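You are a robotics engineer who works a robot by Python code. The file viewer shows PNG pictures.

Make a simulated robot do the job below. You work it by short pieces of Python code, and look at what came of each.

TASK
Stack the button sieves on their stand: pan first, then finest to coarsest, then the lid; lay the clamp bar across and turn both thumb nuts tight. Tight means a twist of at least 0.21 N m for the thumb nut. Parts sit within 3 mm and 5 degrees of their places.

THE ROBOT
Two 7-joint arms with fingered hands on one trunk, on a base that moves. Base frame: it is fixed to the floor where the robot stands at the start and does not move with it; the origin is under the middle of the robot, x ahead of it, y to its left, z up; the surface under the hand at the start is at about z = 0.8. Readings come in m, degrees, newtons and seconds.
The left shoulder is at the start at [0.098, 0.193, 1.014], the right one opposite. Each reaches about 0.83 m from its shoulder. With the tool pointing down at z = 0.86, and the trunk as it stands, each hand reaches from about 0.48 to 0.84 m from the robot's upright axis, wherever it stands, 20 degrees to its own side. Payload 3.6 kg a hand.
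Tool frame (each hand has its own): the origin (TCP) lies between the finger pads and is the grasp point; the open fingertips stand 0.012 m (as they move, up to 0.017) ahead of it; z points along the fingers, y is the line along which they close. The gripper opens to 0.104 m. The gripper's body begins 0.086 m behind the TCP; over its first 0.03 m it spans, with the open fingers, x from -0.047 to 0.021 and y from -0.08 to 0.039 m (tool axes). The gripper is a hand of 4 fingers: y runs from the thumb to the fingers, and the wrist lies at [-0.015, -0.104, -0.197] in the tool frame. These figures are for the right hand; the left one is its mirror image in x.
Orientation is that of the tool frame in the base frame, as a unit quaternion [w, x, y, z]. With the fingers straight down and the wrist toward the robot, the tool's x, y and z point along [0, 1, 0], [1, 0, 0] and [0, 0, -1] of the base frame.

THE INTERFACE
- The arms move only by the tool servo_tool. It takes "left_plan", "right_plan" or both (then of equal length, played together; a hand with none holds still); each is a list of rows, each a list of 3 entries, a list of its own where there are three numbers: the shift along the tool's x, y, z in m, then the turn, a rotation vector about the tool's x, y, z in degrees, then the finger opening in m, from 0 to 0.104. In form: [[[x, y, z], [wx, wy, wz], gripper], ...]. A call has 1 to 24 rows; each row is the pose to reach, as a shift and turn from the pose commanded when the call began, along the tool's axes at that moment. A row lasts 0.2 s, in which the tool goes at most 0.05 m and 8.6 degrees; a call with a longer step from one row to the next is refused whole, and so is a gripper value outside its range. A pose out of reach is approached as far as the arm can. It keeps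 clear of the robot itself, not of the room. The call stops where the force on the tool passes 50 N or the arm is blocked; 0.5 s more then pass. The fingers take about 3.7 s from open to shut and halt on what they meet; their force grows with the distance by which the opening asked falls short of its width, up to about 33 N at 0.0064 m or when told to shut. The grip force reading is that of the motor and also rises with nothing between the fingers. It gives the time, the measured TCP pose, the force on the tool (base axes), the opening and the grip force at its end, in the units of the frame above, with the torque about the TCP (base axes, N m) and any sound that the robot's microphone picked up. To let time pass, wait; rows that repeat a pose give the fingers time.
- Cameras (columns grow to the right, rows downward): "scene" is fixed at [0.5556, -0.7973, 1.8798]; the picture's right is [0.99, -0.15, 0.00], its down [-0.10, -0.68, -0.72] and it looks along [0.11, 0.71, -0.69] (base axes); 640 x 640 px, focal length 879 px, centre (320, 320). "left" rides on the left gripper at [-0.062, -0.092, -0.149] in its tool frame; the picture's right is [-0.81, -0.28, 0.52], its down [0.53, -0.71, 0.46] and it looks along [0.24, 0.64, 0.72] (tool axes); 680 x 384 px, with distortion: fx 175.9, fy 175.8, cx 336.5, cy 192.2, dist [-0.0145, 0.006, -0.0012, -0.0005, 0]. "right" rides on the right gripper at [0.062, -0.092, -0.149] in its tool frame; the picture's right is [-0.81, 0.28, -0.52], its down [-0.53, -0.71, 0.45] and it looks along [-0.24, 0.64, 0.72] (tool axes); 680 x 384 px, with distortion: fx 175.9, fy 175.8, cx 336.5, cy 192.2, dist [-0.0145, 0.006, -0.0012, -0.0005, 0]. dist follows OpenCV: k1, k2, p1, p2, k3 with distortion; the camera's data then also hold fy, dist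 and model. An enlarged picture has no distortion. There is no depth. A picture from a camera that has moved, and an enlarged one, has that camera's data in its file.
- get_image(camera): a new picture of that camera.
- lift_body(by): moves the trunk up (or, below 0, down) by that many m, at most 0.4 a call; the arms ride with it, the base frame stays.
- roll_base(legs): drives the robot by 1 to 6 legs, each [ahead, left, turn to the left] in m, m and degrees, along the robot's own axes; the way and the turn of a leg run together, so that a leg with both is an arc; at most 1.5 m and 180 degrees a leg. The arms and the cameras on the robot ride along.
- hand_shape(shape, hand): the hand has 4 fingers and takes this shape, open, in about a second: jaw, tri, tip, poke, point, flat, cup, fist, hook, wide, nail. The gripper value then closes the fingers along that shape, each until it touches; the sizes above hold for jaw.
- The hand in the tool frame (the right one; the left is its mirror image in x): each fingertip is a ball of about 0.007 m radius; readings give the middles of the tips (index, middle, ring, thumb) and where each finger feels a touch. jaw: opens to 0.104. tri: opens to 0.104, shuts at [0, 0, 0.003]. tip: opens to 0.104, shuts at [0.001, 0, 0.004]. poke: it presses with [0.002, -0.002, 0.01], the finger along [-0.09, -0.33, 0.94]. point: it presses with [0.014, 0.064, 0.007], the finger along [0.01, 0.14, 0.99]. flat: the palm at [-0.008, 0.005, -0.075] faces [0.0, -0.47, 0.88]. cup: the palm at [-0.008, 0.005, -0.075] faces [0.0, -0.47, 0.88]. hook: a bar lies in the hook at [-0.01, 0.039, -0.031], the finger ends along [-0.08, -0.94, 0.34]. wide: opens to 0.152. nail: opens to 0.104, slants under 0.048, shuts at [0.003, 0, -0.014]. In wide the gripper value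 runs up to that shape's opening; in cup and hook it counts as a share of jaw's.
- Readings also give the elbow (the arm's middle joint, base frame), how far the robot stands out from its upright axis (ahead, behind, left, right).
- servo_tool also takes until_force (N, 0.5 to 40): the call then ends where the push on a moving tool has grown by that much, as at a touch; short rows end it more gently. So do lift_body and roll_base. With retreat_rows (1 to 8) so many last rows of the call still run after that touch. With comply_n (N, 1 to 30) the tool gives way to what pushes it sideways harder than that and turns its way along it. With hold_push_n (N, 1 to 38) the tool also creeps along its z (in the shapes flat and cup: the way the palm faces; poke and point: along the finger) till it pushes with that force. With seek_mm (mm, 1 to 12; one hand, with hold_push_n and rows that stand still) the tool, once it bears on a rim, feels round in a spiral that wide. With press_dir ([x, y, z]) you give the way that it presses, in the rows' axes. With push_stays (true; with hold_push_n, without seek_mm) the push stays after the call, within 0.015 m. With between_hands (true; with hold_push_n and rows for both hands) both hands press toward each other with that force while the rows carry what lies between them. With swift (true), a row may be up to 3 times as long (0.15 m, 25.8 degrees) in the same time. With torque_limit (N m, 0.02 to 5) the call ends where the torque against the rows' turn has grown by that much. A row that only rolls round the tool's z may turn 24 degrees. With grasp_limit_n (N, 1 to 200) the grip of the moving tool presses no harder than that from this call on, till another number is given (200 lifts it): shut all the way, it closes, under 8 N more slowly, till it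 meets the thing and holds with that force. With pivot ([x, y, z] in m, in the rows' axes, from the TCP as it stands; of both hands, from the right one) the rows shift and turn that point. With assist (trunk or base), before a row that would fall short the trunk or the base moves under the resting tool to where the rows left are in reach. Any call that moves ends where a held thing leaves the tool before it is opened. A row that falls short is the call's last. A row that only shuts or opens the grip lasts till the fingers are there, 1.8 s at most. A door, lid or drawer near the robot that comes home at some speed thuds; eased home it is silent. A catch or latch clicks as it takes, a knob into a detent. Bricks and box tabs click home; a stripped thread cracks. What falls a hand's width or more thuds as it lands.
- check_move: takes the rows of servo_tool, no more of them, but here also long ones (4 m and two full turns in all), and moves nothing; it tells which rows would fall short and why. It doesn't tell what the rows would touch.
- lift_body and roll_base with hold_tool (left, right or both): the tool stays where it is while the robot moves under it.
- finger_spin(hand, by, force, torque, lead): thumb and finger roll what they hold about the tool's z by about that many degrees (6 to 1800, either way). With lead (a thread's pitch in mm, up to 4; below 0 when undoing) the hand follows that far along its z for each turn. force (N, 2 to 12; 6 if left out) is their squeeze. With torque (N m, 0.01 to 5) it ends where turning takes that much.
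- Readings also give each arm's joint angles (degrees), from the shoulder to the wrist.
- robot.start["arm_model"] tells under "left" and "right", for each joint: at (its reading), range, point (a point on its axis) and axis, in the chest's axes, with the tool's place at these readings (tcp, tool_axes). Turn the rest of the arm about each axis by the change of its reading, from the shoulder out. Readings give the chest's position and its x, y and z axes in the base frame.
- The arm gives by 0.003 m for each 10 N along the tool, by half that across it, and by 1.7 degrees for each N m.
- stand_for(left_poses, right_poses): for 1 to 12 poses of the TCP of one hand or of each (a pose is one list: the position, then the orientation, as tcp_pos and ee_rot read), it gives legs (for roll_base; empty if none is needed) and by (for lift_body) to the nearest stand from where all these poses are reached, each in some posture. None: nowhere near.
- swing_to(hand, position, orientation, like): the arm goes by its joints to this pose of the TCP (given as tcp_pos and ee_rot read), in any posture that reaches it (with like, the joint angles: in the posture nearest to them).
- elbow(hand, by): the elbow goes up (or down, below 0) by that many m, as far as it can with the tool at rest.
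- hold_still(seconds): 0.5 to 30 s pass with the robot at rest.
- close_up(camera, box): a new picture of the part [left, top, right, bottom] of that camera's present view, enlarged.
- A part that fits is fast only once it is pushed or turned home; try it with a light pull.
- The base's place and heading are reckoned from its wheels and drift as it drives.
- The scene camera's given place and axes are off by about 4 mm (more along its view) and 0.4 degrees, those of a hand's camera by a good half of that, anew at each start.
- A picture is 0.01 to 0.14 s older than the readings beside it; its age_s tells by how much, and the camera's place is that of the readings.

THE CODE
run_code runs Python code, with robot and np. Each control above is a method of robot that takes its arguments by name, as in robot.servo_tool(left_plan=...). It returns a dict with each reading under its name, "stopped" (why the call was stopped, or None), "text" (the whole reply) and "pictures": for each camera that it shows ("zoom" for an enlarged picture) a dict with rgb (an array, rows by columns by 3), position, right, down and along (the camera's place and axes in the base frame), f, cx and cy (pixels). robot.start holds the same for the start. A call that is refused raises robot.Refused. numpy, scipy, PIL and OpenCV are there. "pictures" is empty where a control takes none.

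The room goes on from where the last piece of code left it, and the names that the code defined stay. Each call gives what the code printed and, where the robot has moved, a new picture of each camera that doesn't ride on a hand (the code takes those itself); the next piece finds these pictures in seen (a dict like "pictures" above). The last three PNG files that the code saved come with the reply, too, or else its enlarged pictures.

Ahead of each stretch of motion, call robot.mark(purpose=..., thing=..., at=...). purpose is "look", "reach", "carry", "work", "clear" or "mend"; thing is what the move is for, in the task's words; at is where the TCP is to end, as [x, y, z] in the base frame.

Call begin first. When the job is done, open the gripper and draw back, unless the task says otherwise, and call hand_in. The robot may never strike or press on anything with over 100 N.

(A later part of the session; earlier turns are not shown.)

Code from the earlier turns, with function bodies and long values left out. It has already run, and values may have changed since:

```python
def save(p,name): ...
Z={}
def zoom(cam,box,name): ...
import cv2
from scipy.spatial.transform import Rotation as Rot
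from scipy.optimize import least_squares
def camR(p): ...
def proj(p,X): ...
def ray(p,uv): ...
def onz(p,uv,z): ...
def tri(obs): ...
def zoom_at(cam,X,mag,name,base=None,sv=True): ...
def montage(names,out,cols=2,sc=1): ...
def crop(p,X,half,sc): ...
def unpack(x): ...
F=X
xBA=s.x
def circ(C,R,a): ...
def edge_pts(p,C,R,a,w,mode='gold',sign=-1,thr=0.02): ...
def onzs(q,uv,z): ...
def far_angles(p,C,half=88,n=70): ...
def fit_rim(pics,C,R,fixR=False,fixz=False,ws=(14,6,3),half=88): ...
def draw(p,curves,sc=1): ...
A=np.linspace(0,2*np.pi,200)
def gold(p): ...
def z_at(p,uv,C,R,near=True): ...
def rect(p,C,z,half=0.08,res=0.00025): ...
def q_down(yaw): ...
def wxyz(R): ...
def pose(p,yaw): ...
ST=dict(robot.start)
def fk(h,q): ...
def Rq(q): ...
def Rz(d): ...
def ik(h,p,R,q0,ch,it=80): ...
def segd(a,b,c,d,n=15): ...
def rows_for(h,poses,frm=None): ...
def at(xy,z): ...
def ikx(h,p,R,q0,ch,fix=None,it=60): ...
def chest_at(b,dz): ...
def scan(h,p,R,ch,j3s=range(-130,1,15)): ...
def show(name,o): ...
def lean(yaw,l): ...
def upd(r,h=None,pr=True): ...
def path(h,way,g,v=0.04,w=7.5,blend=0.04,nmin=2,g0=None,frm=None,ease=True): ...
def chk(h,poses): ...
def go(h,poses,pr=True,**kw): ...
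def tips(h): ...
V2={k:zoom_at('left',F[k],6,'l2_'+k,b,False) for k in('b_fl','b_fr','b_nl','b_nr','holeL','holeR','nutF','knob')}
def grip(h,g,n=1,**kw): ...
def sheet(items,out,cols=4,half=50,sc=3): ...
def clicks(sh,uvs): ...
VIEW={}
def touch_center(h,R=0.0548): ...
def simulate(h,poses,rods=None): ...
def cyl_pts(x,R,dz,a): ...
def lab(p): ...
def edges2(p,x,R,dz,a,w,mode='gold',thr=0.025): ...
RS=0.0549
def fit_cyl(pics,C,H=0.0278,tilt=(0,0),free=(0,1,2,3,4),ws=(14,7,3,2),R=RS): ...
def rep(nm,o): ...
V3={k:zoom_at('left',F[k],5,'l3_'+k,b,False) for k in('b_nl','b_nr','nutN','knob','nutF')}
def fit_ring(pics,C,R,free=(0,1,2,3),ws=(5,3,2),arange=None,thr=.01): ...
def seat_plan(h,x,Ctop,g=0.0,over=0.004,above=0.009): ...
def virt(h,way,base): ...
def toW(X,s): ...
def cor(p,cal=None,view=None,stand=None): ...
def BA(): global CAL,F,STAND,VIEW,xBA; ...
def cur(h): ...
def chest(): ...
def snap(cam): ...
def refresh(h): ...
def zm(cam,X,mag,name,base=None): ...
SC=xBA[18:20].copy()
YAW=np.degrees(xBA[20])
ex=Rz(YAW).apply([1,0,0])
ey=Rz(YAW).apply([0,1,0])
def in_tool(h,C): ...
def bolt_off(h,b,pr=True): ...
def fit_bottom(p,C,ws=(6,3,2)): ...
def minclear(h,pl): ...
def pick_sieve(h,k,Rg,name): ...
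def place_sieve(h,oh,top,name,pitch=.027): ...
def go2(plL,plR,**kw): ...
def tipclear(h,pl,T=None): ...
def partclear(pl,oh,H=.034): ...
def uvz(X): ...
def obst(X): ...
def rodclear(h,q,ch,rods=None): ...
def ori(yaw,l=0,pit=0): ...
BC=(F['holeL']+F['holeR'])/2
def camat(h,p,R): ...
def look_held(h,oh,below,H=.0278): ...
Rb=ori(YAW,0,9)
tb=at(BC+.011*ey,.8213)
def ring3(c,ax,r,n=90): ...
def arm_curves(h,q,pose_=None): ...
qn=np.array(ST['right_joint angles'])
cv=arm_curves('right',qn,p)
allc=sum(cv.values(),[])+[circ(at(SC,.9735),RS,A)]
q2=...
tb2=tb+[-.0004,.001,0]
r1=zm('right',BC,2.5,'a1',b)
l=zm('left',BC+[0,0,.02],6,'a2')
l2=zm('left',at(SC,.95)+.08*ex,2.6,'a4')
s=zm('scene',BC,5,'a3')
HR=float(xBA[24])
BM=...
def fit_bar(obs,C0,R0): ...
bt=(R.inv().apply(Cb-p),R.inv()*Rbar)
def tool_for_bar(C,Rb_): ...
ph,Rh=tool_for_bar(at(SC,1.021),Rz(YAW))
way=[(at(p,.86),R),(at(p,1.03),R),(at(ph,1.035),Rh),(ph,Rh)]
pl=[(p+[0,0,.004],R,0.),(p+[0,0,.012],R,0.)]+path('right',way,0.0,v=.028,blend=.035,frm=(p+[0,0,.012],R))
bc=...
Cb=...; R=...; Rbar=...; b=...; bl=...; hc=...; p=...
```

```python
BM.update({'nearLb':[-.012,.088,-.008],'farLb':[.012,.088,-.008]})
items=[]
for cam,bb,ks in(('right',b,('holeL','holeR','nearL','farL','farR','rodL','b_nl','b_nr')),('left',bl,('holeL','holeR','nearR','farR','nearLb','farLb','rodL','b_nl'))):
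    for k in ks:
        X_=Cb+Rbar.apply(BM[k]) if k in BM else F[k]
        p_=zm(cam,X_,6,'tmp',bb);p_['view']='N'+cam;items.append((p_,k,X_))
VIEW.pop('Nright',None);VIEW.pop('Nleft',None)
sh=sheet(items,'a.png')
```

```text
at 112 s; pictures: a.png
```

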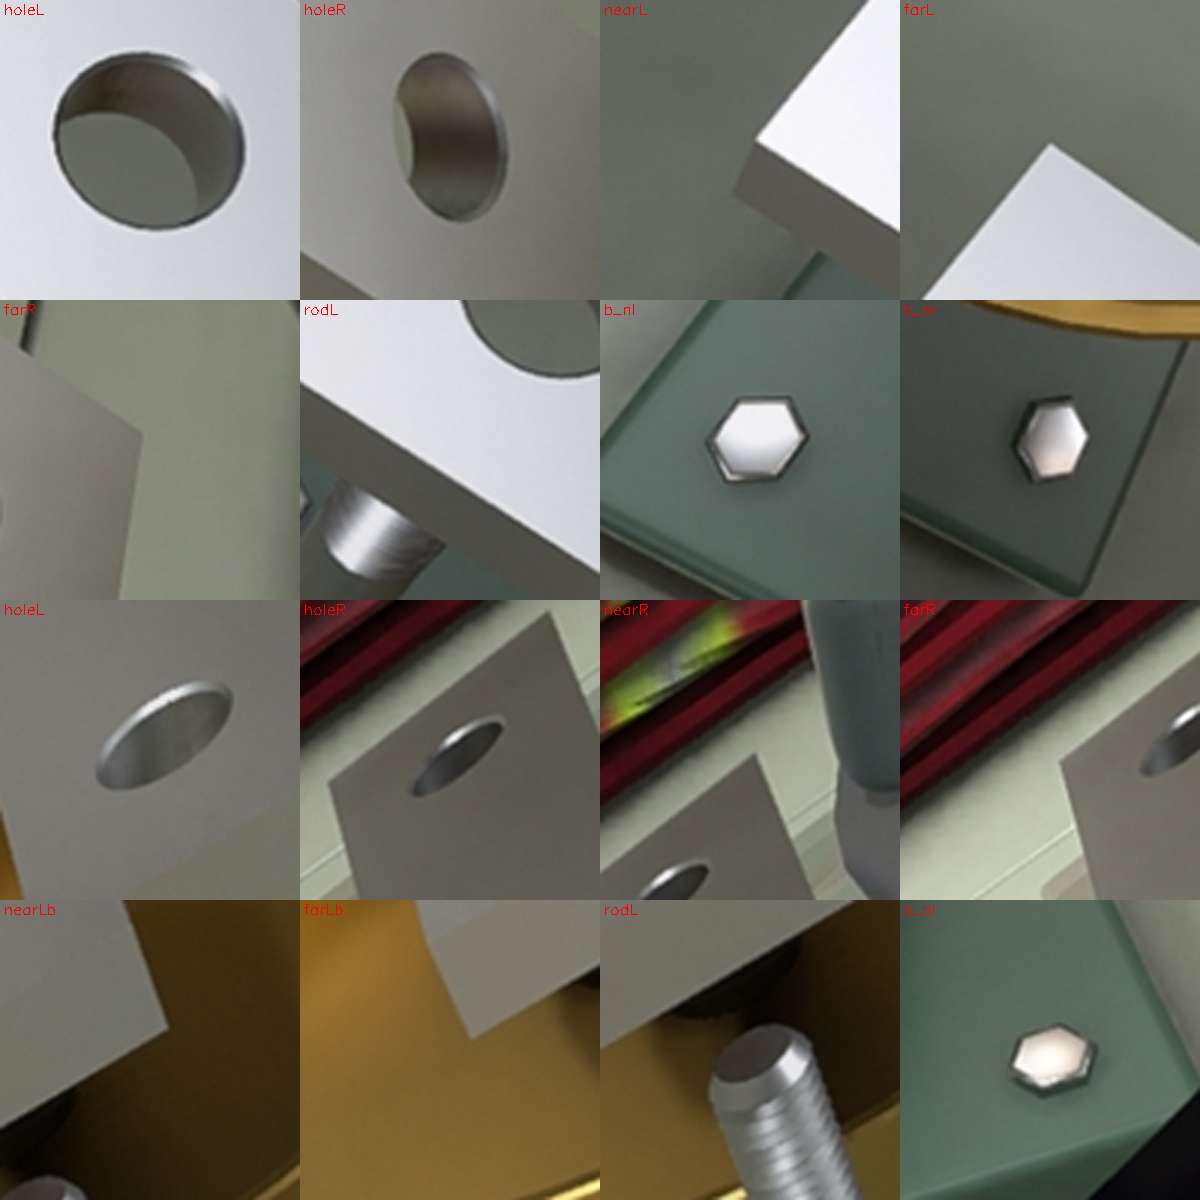

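```python
ob=clicks(sh,[(149.5,141),(451,137.5),(755.5,139.5),(1051.5,142),(143,434.5),(758,436.5),(1056,439),(165,735),(456.5,757),(755,752),(1058,763),(168,1028),(472,1039),(753,1053.5),(1051.5,1056)])
def fit_bar2(obs,C0,R0):
    def f(x):
        R_=Rot.from_rotvec(x[3:6])*R0;vw={'Nright':x[6:12],'Nleft':x[12:18]}
        r=[(proj(cor(p_,None,vw),x[:3]+R_.apply(BM[k]) if k in BM else F[k])[0]-uv)/.7 for p_,k,uv in obs]
        return np.r_[np.concatenate(r),x[6:]/np.tile(np.r_[[.001]*3,[np.radians(.12)]*3],2)]
    s=least_squares(f,np.r_[C0,np.zeros(15)],x_scale=.001);R_=Rot.from_rotvec(s.x[3:6])*R0
    print('uvz',uvz(s.x[:3]),'rot',(Rz(YAW).inv()*R_).as_rotvec(degrees=True).round(2),'res',s.fun.round(1),'sd',np.sqrt(np.diag(np.linalg.inv(s.jac.T@s.jac)))[:6]*1000);return s.x[:3],R_
Cb,Rbar=fit_bar2(ob,Cb,Rbar)
p,R=cur('right');bt=(R.inv().apply(Cb-p),R.inv()*Rbar)
zs=[1.016,1.011,1.007,1.004,1.001,.998,.995,.992,.989,.986,.984,.982,.980,.978]
pl=[(*tool_for_bar(at(SC,z),Rz(YAW)),0.0) for z in zs]
if np.abs(uvz(Cb)[:2]).max()<.005:
    robot.mark(purpose='carry',thing='clamp bar',at=pl[-3][0].tolist())
    go('right',pl,until_force=3.5)
    b=refresh('right');p,R=cur('right');Cb=p+R.apply(bt[0]);Rbar=R*bt[1];bl=snap('left');print(uvz(Cb))
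    hc=[Cb+Rbar.apply(circ(BM[k],.005,A[::4])) for k in('holeL','holeR')]
    montage([draw(zm('right',Cb,2.3,'a1',b),hc,1.4),draw(zm('left',Cb,4.5,'a2',bl),hc,1.4)],'a.png')
```

```text
uvz [0.0003 0.0002 1.0201] rot [0.31 2.03 0.21] res [ 1.7  0.3 -0.4 -0.2 -0.5 -0.2 -1.1  0.   0.3  0.2  0.2  0.3 -0.3 -0.4 -0.7  0.2 -0.4 -0.2  0.1  0.6  0.4 -0.5  0.5 -0.3 -0.1  0.3  0.2  0.2 -0.  -0.5 -0.4
  1.2 -0.2  0.1 -0.4 -0.3  0.1 -0.2  0.5  0.4  0.1 -0.5] sd [0.1731 0.3263 0.2842 1.9106 5.9267 1.3047]
t: 116.0
right_tcp_pos: [0.5095, 0.1371, 0.9814]
right_ee_rot: [-0.029, 0.641, 0.766, -0.046]
right_contact_force: [-0.5, 1.0, 0.7]
right_torque: [0.0, 0.02, -0.04]
right_finger_gap: 0.0179
right_grip_force: 12.0
right_shape: jaw
right_fingertips: [[0.0048, 0.0149, 0.0039], [-0.0104, 0.0156, 0.0047], [-0.0271, 0.0135, 0.0001], [-0.0006, -0.0197, 0.0032]]
right_touch: [[0.0047, 0.0099, 0.0052], [-0.0111, 0.0096, 0.0049], [-0.0262, 0.0081, 0.001], [-0.0011, -0.0146, 0.0021]]
right_joint angles: [154.5, 20.6, -84.2, 112.3, 89.6, -102.3, 101.4]
right_elbow: [0.5352, -0.1566, 1.152]
right joints allow a turn about the tool's z of: [80.0, -190.0]
robot x, y, heading: [0.0897, -0.0372, 22.2]
chest position: [0.1681, -0.008, 1.0259]
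stopped in row 14 (right hand): the force on the tool changed by as much as was asked; the commanded pose now lies on the row's line, as far along as the tool got
[-0.0013 -0.0005  0.9821]
at 116 s; pictures: scene, a.png
```

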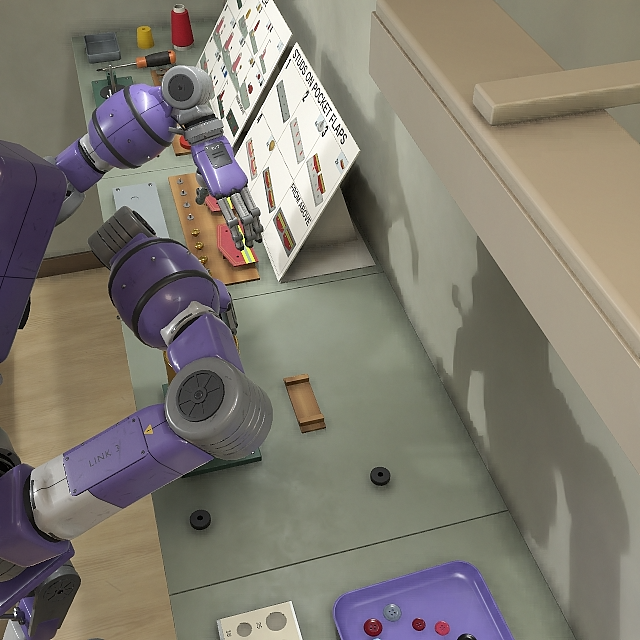

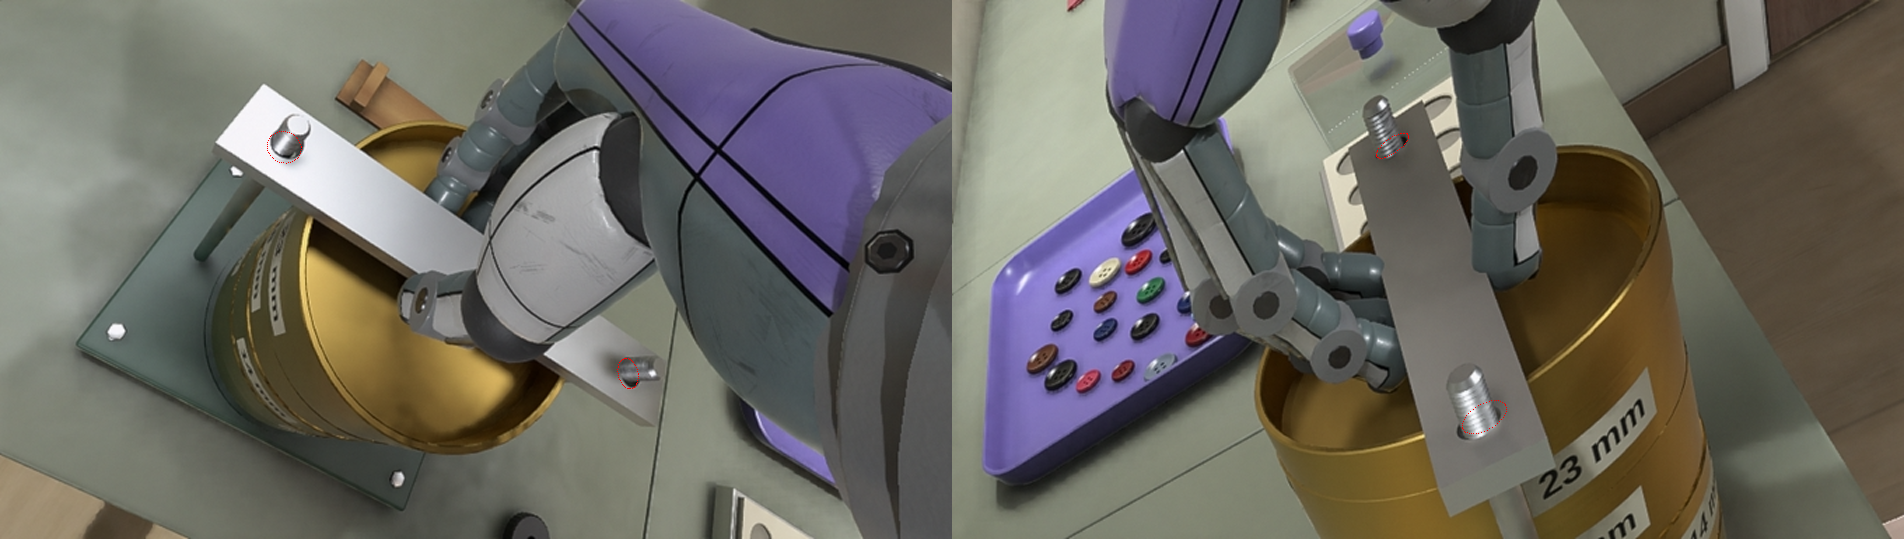

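```python
p,R=cur('right');Rn=q_down(40);tn=at(F['nutF'],.8127)
way=[(at(p,1.035),R),(at(p+.10*ex-.02*ey,1.035),ori(20,0,4)),(at(tn,.92),Rn),(at(tn,.875),Rn)]
pl=path('right',way,0.042,v=.035,blend=.04);pl=[(a_,b_,.042 if i<2 else .09) for i,(a_,b_,_) in enumerate(pl)]
tc=min(obst(p_+R_.apply(np.array([[0,-.06,.003],[0,-.05,-.04],[-.028,.06,0],[0,-.03,.003]])))-.008 for p_,R_,_ in pl[2:]);print(tc)
if tc>.02 and minclear('right',pl)>.02 and chk('right',pl):
    robot.mark(purpose='clear',thing='clamp bar',at=way[0][0].tolist())
    upd(robot.servo_tool(right_plan=[[[0,0,0],[0,0,0],.042]]),pr=False)
    robot.mark(purpose='reach',thing='thumb nut',at=tn.tolist())
    go('right',pl,pr=False);print(ST['stopped'])
    upd(robot.hand_shape(shape='tip',hand='right'),'right')
    b=refresh('right');nc=[circ(F['nutF'],.015,A),circ(F['nutF'],.0042,A[::3])]
    montage([b['rgb'],draw(zm('right',F['nutF'],6,'a1',b),nc),zm('scene',at(SC,.95),4.5,'a3')['rgb'],draw(zm('left',F['nutF']+[0,0,.04],6,'a2'),nc)],'a.png')
```

```text
0.04470884491918132
least rod clearance (np.float64(0.0609), 'palm') [132.  57. -85.  97.  79. -64.  24.]
15 rows: every row is in reach
right fingertips at the last pose, as now bent (base frame): [[0.762, -0.007, 0.87], [0.772, -0.019, 0.87], [0.781, -0.033, 0.874], [0.739, -0.033, 0.871]]
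None
t: 121.9
right_tcp_pos: [0.7534, -0.0212, 0.8746]
right_ee_rot: [0.0, 0.421, 0.907, 0.001]
right_contact_force: [0.4, 0.4, 0.3]
right_torque: [0.03, -0.03, 0.0]
right_finger_gap: 0.0975
right_grip_force: 0.1
right_shape: tip
right_fingertips: [[0.0015, 0.0587, 0.0011], [-0.0082, -0.0031, -0.0434], [-0.0252, -0.007, -0.0511], [0.0001, -0.0594, 0.002]]
right_joint angles: [131.4, 57.6, -85.2, 97.5, 78.8, -63.6, 24.5]
right_elbow: [0.526, -0.3406, 1.0304]
robot x, y, heading: [0.0897, -0.0372, 22.2]
chest position: [0.1681, -0.0081, 1.0264]
at 122 s; pictures: scene, a.png
```

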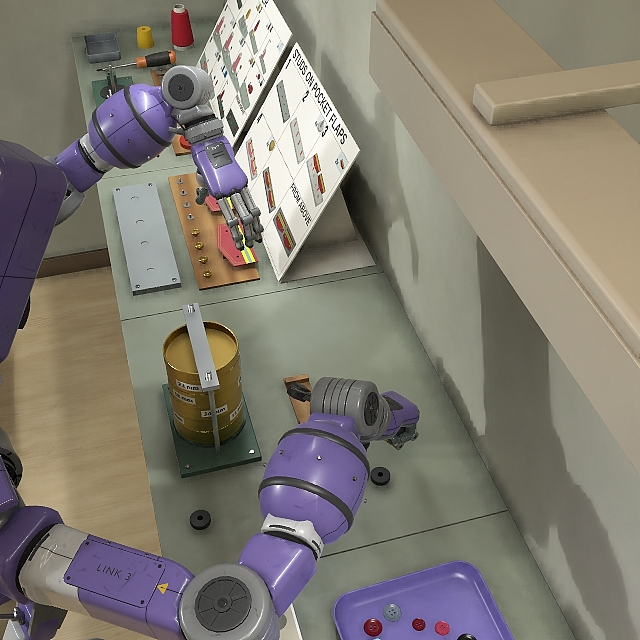

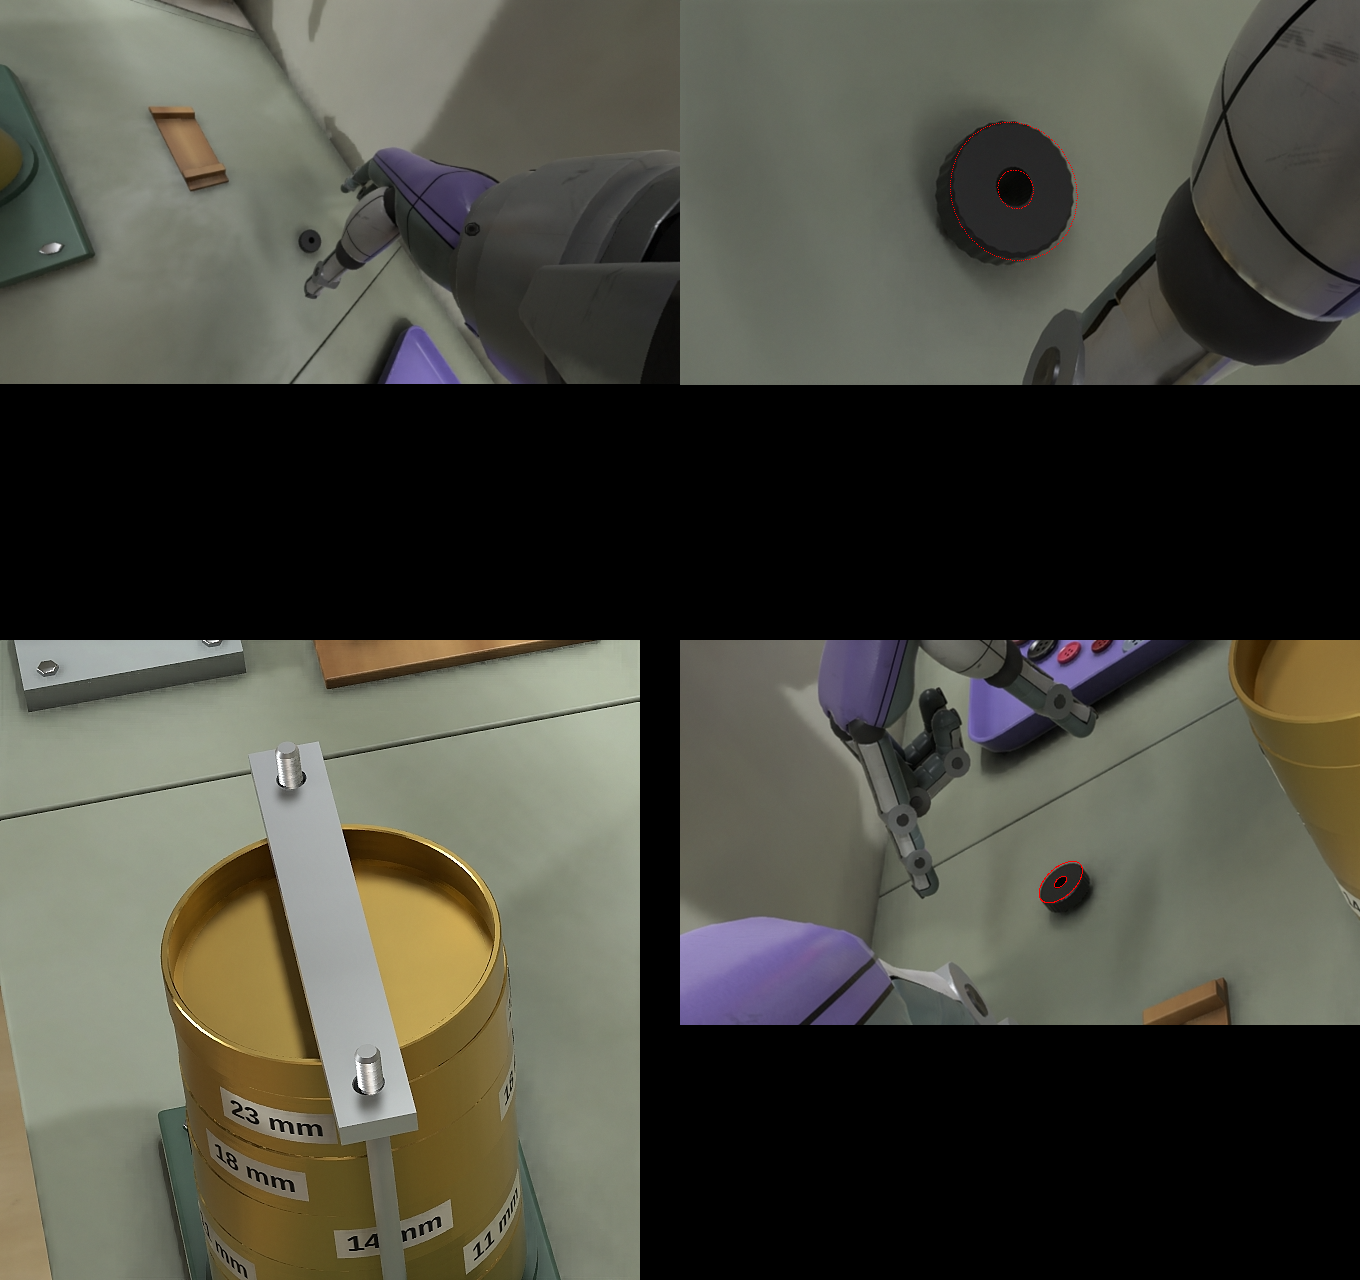

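```python
rep('lid',fit_cyl([Z['a3']],at(SC,.9737),H=0,free=(0,1),ws=(8,3,2)));print(SC)
cn=onz(cor(Z['a1']),(334.5,187),F['nutF'][2]);print(cn)
tn=at(cn,.8130)-Rn.apply([.0005,-.0008,0])
robot.mark(purpose='reach',thing='thumb nut',at=tn.tolist())
go('right',path('right',[(tn,Rn)],.046,v=.008))
b=refresh('right');print(cur('right')[0],tips('right'))
x,e,n_=fit_ring([zm('right',F['nutF'],6,'a1',b)],cn,.0044,free=(0,1),ws=(12,5,3),thr=.008);print(x,e,n_,in_tool('right',x[:3]))
it=in_tool('right',x[:3])
if abs(it[0]-.0005)<.0016 and abs(it[1])<.004:
    grip('right',0.0,grasp_limit_n=8)
b=refresh('right');nc=[circ(F['nutF'],.015,A),circ(F['nutF'],.0042,A[::3])]
montage([draw(zm('right',F['nutF'],6,'a1',b),nc),draw(zm('left',F['nutF']+[0,0,.02],6,'a2'),nc),draw(zm('scene',F['nutF'],6,'a3'),nc)],'a.png')
```

```text
lid [0.51   0.1237 0.9737] tilt [0. 0.] (0.25, [95], 89)
[0.5099 0.1235]
[ 0.7561 -0.0216  0.8134]
t: 124.4
right_tcp_pos: [0.7565, -0.0203, 0.8133]
right_ee_rot: [0.0, 0.421, 0.907, -0.003]
right_contact_force: [0.0, 0.4, -0.4]
right_torque: [-0.02, -0.06, 0.0]
right_finger_gap: 0.0456
right_grip_force: 0.1
right_shape: tip
right_fingertips: [[0.0, 0.03, 0.0035], [-0.0092, -0.0045, -0.0472], [-0.0246, -0.007, -0.055], [-0.0003, -0.0306, 0.0035]]
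right_joint angles: [124.4, 57.4, -86.6, 97.5, 73.2, -57.5, 26.1]
right_elbow: [0.5259, -0.3379, 1.006]
right joints allow a turn about the tool's z of: [160.0, -100.0]
robot x, y, heading: [0.0897, -0.0372, 22.2]
chest position: [0.1681, -0.0081, 1.0264]
[ 0.7577 -0.0222  0.8137] [[ 0.7807 -0.0029  0.81  ]
 [ 0.7603 -0.0319  0.8609]
 [ 0.7683 -0.0452  0.8688]
 [ 0.7345 -0.0421  0.8103]]
[ 0.7558 -0.0221  0.8134  0.0044] 0.48 [199] [ 0.0013 -0.0014  0.0003]
t: 126.1
right_tcp_pos: [0.7564, -0.0199, 0.8138]
right_ee_rot: [0.001, 0.421, 0.907, -0.002]
right_contact_force: [0.6, -0.3, 0.2]
right_mean force: [-0.17, -0.07, 0.32]
right_torque: [-0.01, 0.03, -0.02]
right_finger_gap: 0.0225
right_grip_force: 7.7
right_shape: tip
right_fingertips: [[0.0013, 0.0192, 0.0043], [-0.0094, -0.0043, -0.0523], [-0.0256, -0.0073, -0.0596], [-0.0008, -0.02, 0.0038]]
right_touch: [[0.0, 0.0149, 0.0041], -, -, [0.0002, -0.0147, 0.0035]]
right_joint angles: [124.4, 57.4, -86.6, 97.5, 73.2, -57.5, 26.2]
right_elbow: [0.5259, -0.3379, 1.006]
right joints allow a turn about the tool's z of: [160.0, -100.0]
robot x, y, heading: [0.0897, -0.0372, 22.2]
chest position: [0.1681, -0.0081, 1.0264]
at 126 s; pictures: scene, a.png
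```

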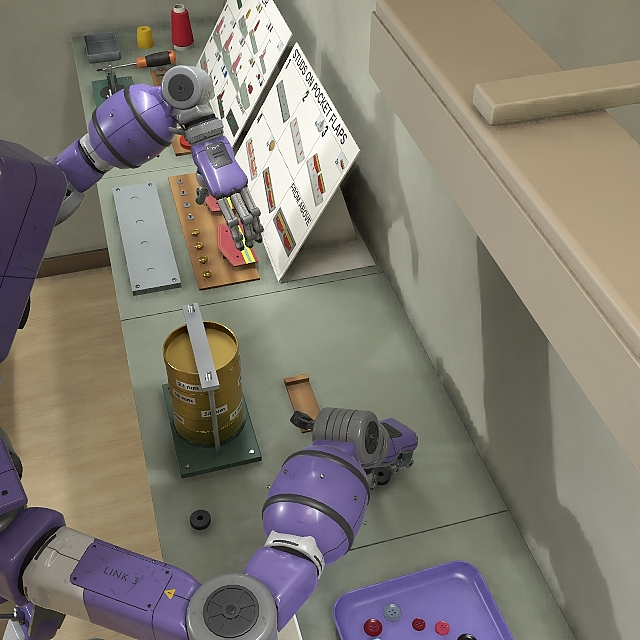

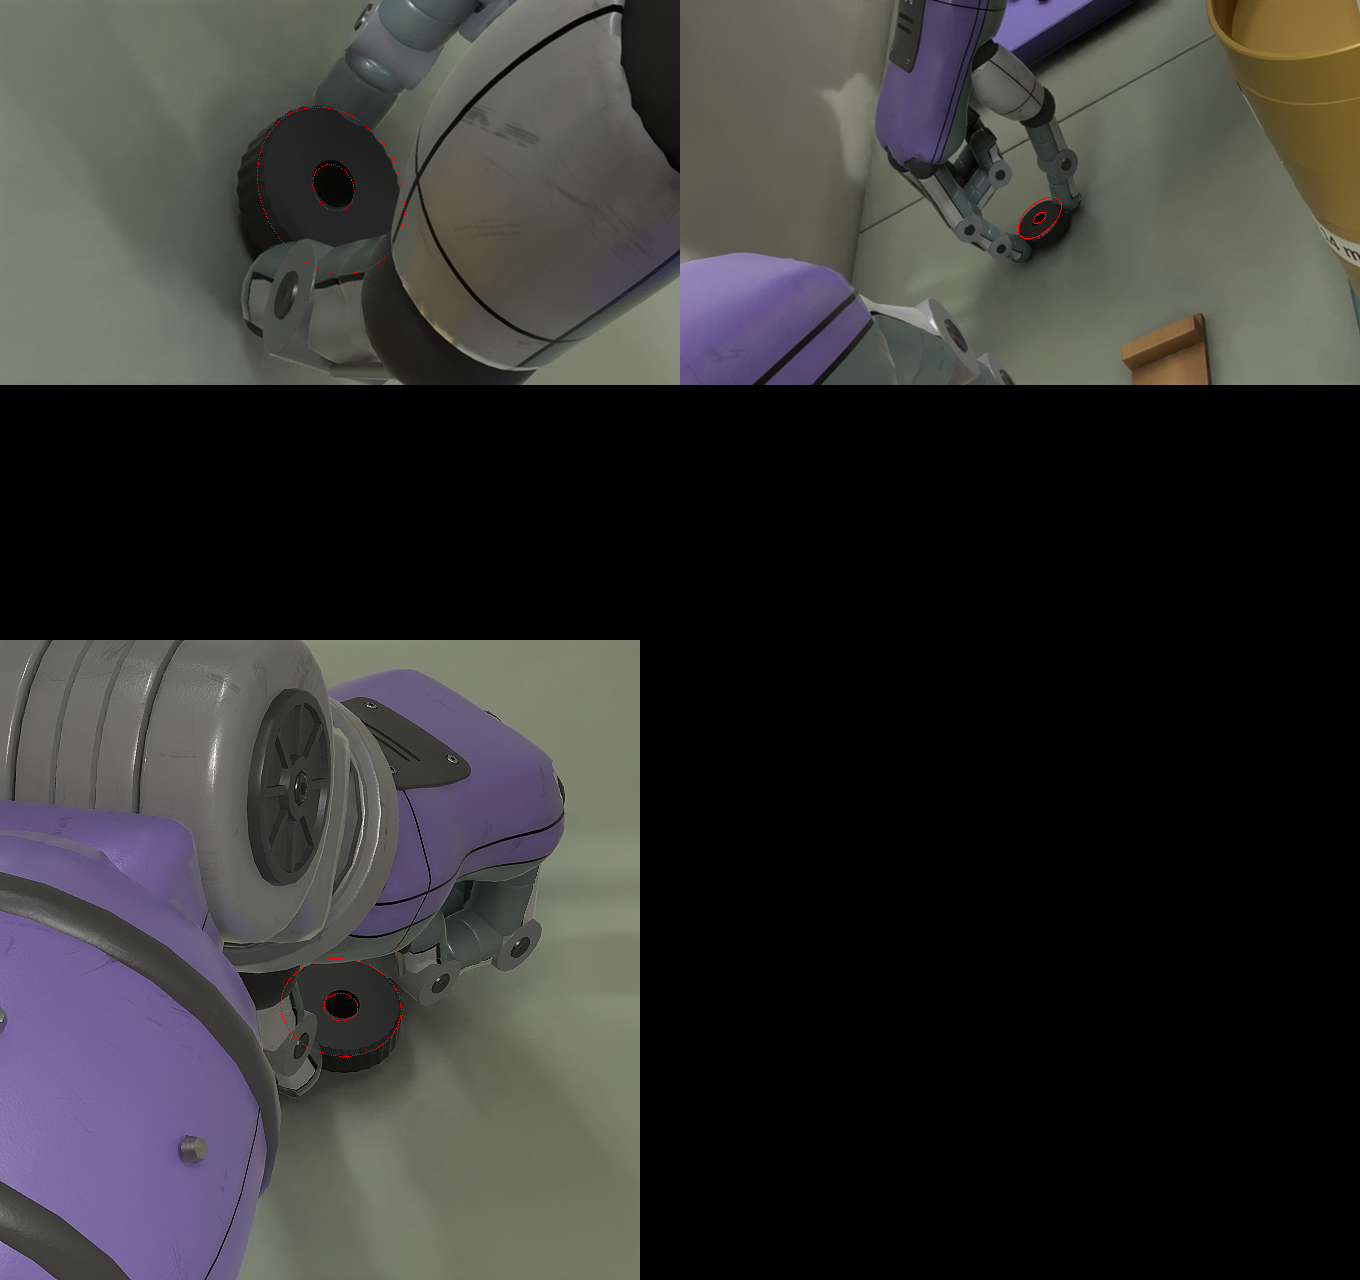

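```python
x,e,n_=fit_ring([Z['a1']],F['nutF'],.0044,free=(0,1),ws=(8,4,2),thr=.008);nt=in_tool('right',x[:3]);print(nt)
p,R=cur('right');Rp_=q_down(45);ph=at(F['rodL'],1.019)-Rp_.apply(nt)+[.001,-.001,0]
way=[(at(p,.86),R),(at(SC+.13*ex[:2],1.04),Rp_),(at(ph,1.042),Rp_),(ph,Rp_)]
pl=path('right',way,0.0,v=.032,blend=.03)
nc_=min(obst(p_+R_.apply(np.array([[0,-.03,.01],[0,.03,.01],[0,0,.014]]))) for p_,R_,_ in pl[:-2]);print(nc_)
if nc_>.012 and minclear('right',pl)>.02 and chk('right',pl):
    robot.mark(purpose='carry',thing='thumb nut',at=(ph-[0,0,.013]).tolist())
    go('right',pl)
    b=refresh('right');bl=snap('left');p,R=cur('right');Cn=p+R.apply(nt)
    nc=[circ(Cn,.015,A),circ(Cn,.0042,A[::3]),circ(F['rodL'],.0028,A[::5])]
    montage([draw(zm('right',Cn-[0,0,.015],6,'a1',b),nc,1.4),draw(zm('left',Cn-[0,0,.015],6,'a2',bl),nc,1.4),draw(zm('scene',Cn,6,'a3'),nc)],'a.png')
```

```text
[ 0.0009 -0.0006  0.0007]
0.029564980850076063
least rod clearance (np.float64(0.0673), 'palm') [152.  20. -78. 109.  85. -87.  68.]
18 rows: every row is in reach
right fingertips at the last pose, as now bent (base frame): [[0.513, 0.209, 1.015], [0.504, 0.185, 1.071], [0.514, 0.172, 1.079], [0.487, 0.181, 1.016]]
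t: 130.2
right_tcp_pos: [0.5004, 0.1959, 1.0185]
right_ee_rot: [0.0, 0.382, 0.924, 0.0]
right_contact_force: [-0.1, -0.2, -0.3]
right_torque: [0.01, -0.01, 0.03]
right_finger_gap: 0.022
right_grip_force: 7.7
right_shape: tip
right_fingertips: [[0.0013, 0.0192, 0.0043], [-0.0092, -0.0018, -0.0589], [-0.0246, -0.0045, -0.0672], [-0.0008, -0.02, 0.0038]]
right_touch: [[0.0002, 0.0146, 0.0046], -, -, [0.0004, -0.0146, 0.003]]
right_joint angles: [150.7, 19.4, -76.0, 108.3, 83.6, -89.3, 68.1]
right_elbow: [0.5395, -0.1458, 1.1412]
right joints allow a turn about the tool's z of: [80.0, -140.0]
robot x, y, heading: [0.0897, -0.0372, 22.2]
chest position: [0.1682, -0.008, 1.026]
at 130 s; pictures: scene, a.png
```

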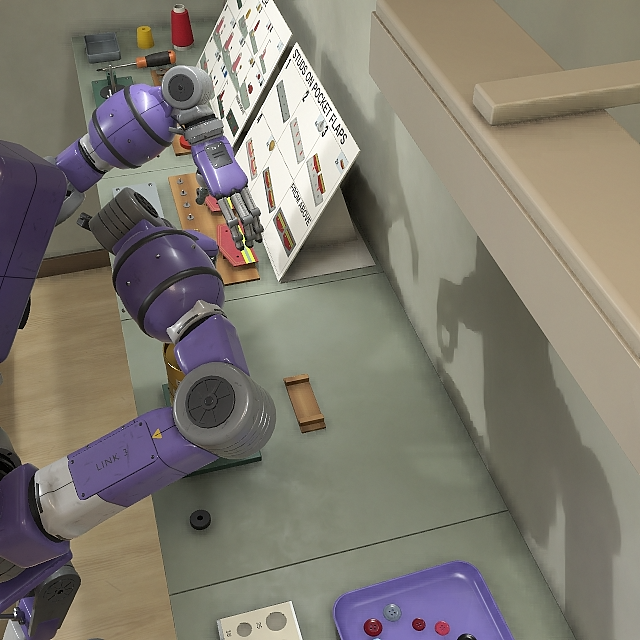

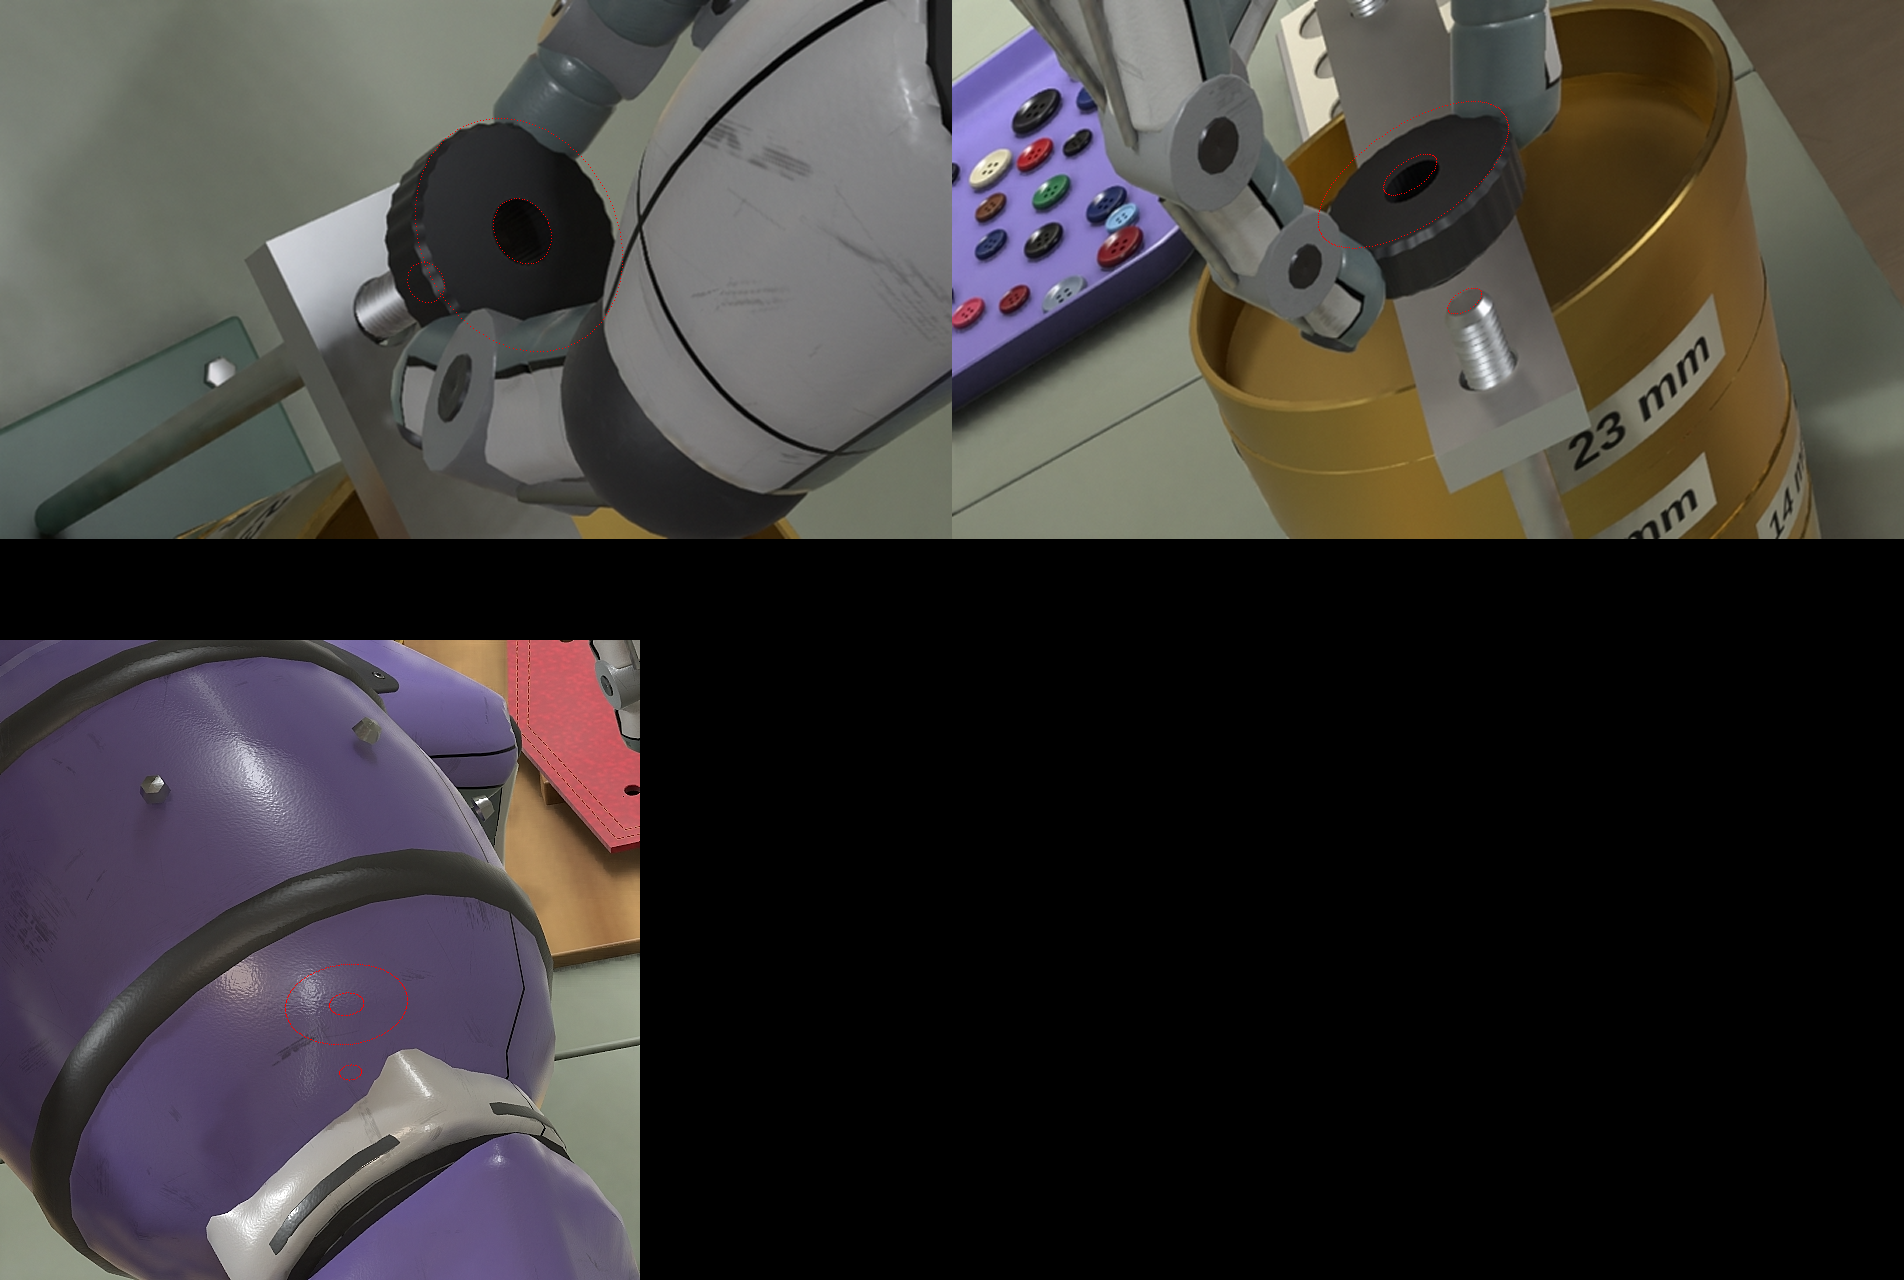

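```python
NP=np.array([.0043,.0146,-.0003,.0146,-.008])
def nut_obs(p_,x,w,NP):
    Rm=cv2.Rodrigues(np.array([x[3],x[4],0.]))[0];d=Rm.T@(x[:3]-cor(p_)['position']);a0=np.arctan2(d[1],d[0])
    return [(cor(p_),0,edges2(p_,x,NP[0],0.,A[:-1:3],min(w,5),'any',.006)),(cor(p_),1,edges2(p_,x,NP[1],NP[2],a0+np.radians(np.linspace(-85,85,70)),w,'any',.015)),(cor(p_),2,edges2(p_,x,NP[3],NP[4],a0+np.pi+np.radians(np.linspace(-78,78,70)),w,'any',.015))]
def nut_res(obs,x,NP):
    rz=[(NP[0],0.),(NP[1],NP[2]),(NP[3],NP[4])]
    return np.concatenate([((proj(q,cyl_pts(x,*rz[i],E[:,4]))-E[:,:2])*E[:,2:4]).sum(1) for q,i,E in obs if len(E)])
x=np.r_[F['nutF'],0,0]
for w in(6,3,2):
    obs=sum([nut_obs(p_,x,w,NP) for p_ in(Z['r4_nutF'],Z['l_nutF'],Z['r_nutF'],V2['nutF'],V3['nutF'],Z['s_nutF'],Z['l4_nutF'])],[])
    s=least_squares(lambda y:nut_res(obs,x,y),NP,loss='cauchy',f_scale=.6,x_scale=.001);NP=s.x
print(NP*1000,np.median(np.abs(s.fun)))
def fit_nut(pics,x0,ws=(12,7,4,2.5),free=(0,1,2,3,4)):
    x=np.array(x0,float);free=list(free)
    for w in ws:
        obs=sum([nut_obs(p_,x,w,NP) for p_ in pics],[])
        def f(y): xx=x.copy();xx[free]=y;return nut_res(obs,xx,NP)
        s=least_squares(f,x[free],loss='cauchy',f_scale=max(.6,w/6),x_scale=np.array([.001,.001,.001,.05,.05])[free]);x[free]=s.x
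    return x,round(float(np.median(np.abs(s.fun))),2),[len(o[2]) for o in obs],int((np.abs(s.fun)<1).sum())
def nut_curves(x): return [cyl_pts(x,NP[0],0,A[::3]),cyl_pts(x,NP[1],NP[2],A),cyl_pts(x,NP[3],NP[4],A),cyl_pts(x,.008,-.0134,A[::2])]
t0_=R.apply([0,np.radians(-10),0])[:2]
for t_ in(t0_,-t0_,t0_*0):
    for ns in(['a1'],['a2'],['a1','a2']):
        o=fit_nut([Z[n] for n in ns],np.r_[Cn,t_]);rep(ns,o)
xn=o[0];print('tilt in tool axes',np.degrees(R.inv().apply(np.r_[xn[3:],0])),F['rodL']);print(bolt_off('right',b))
montage([draw(Z[n],nut_curves(xn),2.5)[150:750,500:1250] for n in('a1','a2')],'a.png')
```

```text
[ 4.2809 14.8353 -0.8279 14.779  -8.5054] 0.24989691086025984
['a1'] [0.5019 0.194  1.0186] tilt [0.08 1.22] (0.41, [66, 49, 51], 148)
['a2'] [0.5021 0.1922 1.0168] tilt [-1.68  0.7 ] (0.32, [67, 52, 53], 151)
['a1', 'a2'] [0.5022 0.1942 1.018 ] tilt [-1.08  0.87] (0.57, [64, 51, 52, 60, 48, 59], 250)
['a1'] [0.5021 0.1941 1.0182] tilt [0.39 1.1 ] (0.41, [66, 44, 52], 146)
['a2'] [0.5021 0.1922 1.0169] tilt [-1.68  0.71] (0.31, [67, 52, 53], 150)
['a1', 'a2'] [0.5022 0.1942 1.018 ] tilt [-1.08  0.83] (0.58, [64, 50, 51, 60, 49, 59], 252)
['a1'] [0.502  0.194  1.0183] tilt [0.37 1.09] (0.4, [66, 45, 52], 150)
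['a2'] [0.5021 0.1924 1.0169] tilt [-1.64  0.72] (0.31, [67, 52, 53], 152)
['a1', 'a2'] [0.5022 0.1942 1.018 ] tilt [-1.09  0.85] (0.57, [64, 51, 52, 60, 48, 59], 249)
tilt in tool axes [ 1.3687 -0.1747  0.0004] [0.5004 0.1947 0.9956]
b_nl [0.0248 0.2539] 4635
[0.     0.0003]
at 130 s; pictures: a.png
```

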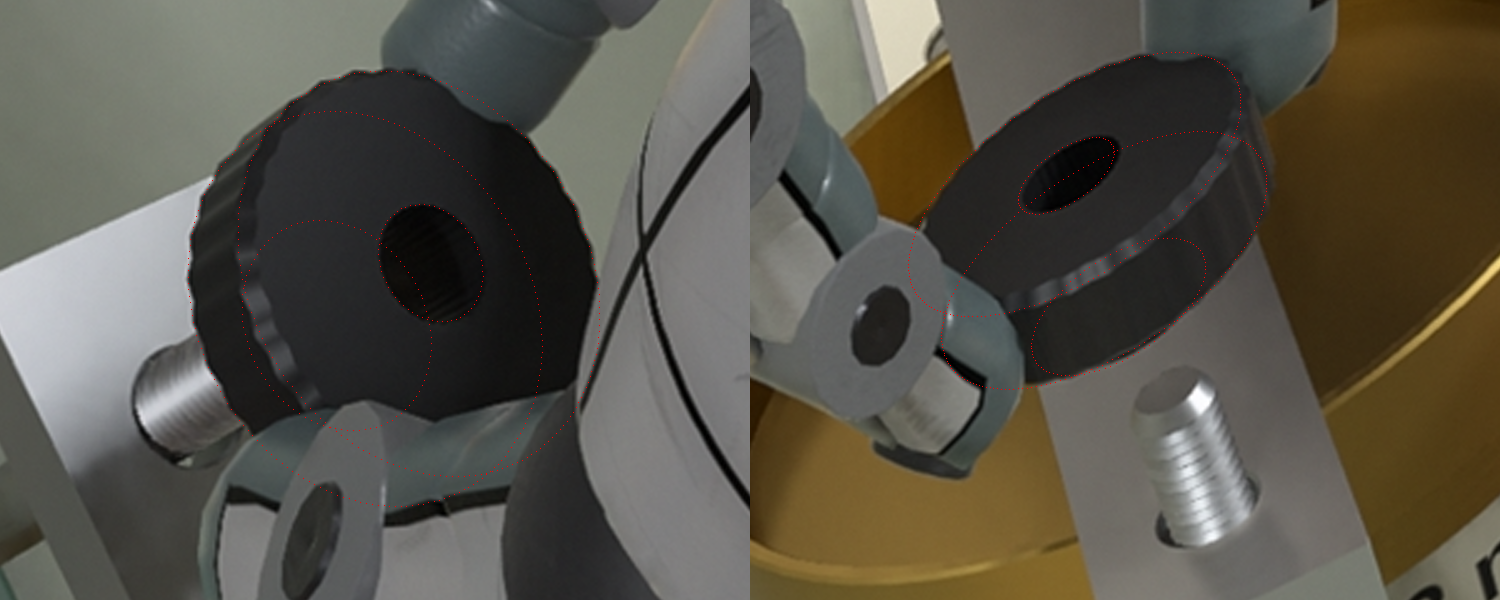

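```python
p,R=cur('right');d=np.array([-.0012,.0005,0])
pl=[(p+d+[0,0,-z],R,0.0) for z in(.003,.006,.008,.010,.012,.014,.016,.018,.020,.022)]
robot.mark(purpose='carry',thing='thumb nut',at=(p+d-[0,0,.013]).tolist())
go('right',pl,until_force=2.5)
def look_nut(rod,x0=None,ws=(12,7,4,2.5),sc=False):
    b=refresh('right');bl=snap('left');p,R=cur('right');x0=np.r_[p+R.apply(nt),0,0] if x0 is None else x0
    c=at(F[rod],.997);ps=[zm('right',c,6,'a1',b),zm('left',c,6,'a2',bl)];out=[]
    for pics in([ps[0]],[ps[1]],ps):
        o=fit_nut(pics,x0,ws);rep([q['cam'] for q in pics],o);out.append(o[0])
    print('rod',F[rod],'tcp',p,'nut in tool',in_tool('right',out[0][:3]))
    ims=[draw(q,nut_curves(x_)[:1],2.2)[100:800,380:1130] for q,x_ in zip(ps,out)]
    if sc: ims.append(zm('scene',c,6,'a3')['rgb'])
    montage(ims,'a.png',cols=len(ims));return out
xs=look_nut('rodL')
```

```text
t: 132.8
right_tcp_pos: [0.4998, 0.1957, 1.0012]
right_ee_rot: [0.0, 0.382, 0.924, 0.0]
right_contact_force: [-0.3, 0.3, 1.6]
right_torque: [0.01, -0.01, 0.02]
right_finger_gap: 0.0221
right_grip_force: 7.5
right_shape: tip
right_fingertips: [[0.0013, 0.0192, 0.0043], [-0.0092, -0.0018, -0.0589], [-0.0246, -0.0045, -0.0672], [0.0021, -0.0192, 0.0029]]
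right_touch: [[-0.0002, 0.0151, 0.0041], -, -, [0.0018, -0.0152, 0.0028]]
right_joint angles: [148.8, 19.8, -77.0, 110.6, 81.5, -88.5, 69.8]
right_elbow: [0.5434, -0.1488, 1.1332]
right joints allow a turn about the tool's z of: [100.0, -150.0]
robot x, y, heading: [0.0897, -0.0372, 22.2]
chest position: [0.1681, -0.008, 1.026]
stopped in row 10 (right hand): the force on the tool changed by as much as was asked; the commanded pose now lies on the row's line, as far along as the tool got
['right'] [0.4977 0.1937 1.0037] tilt [-2.25  1.56] (0.52, [60, 53, 22], 105)
['left'] [0.5008 0.1924 0.9981] tilt [-1.   0.1] (0.34, [67, 60, 59], 157)
['right', 'left'] [0.5006 0.1945 0.9996] tilt [-0.17 -0.03] (0.54, [61, 52, 32, 67, 59, 59], 267)
rod [0.5004 0.1947 0.9956] tcp [0.5023 0.1938 1.0003] nut in tool [ 0.0032 -0.0032 -0.0033]
at 133 s; pictures: scene, a.png
```

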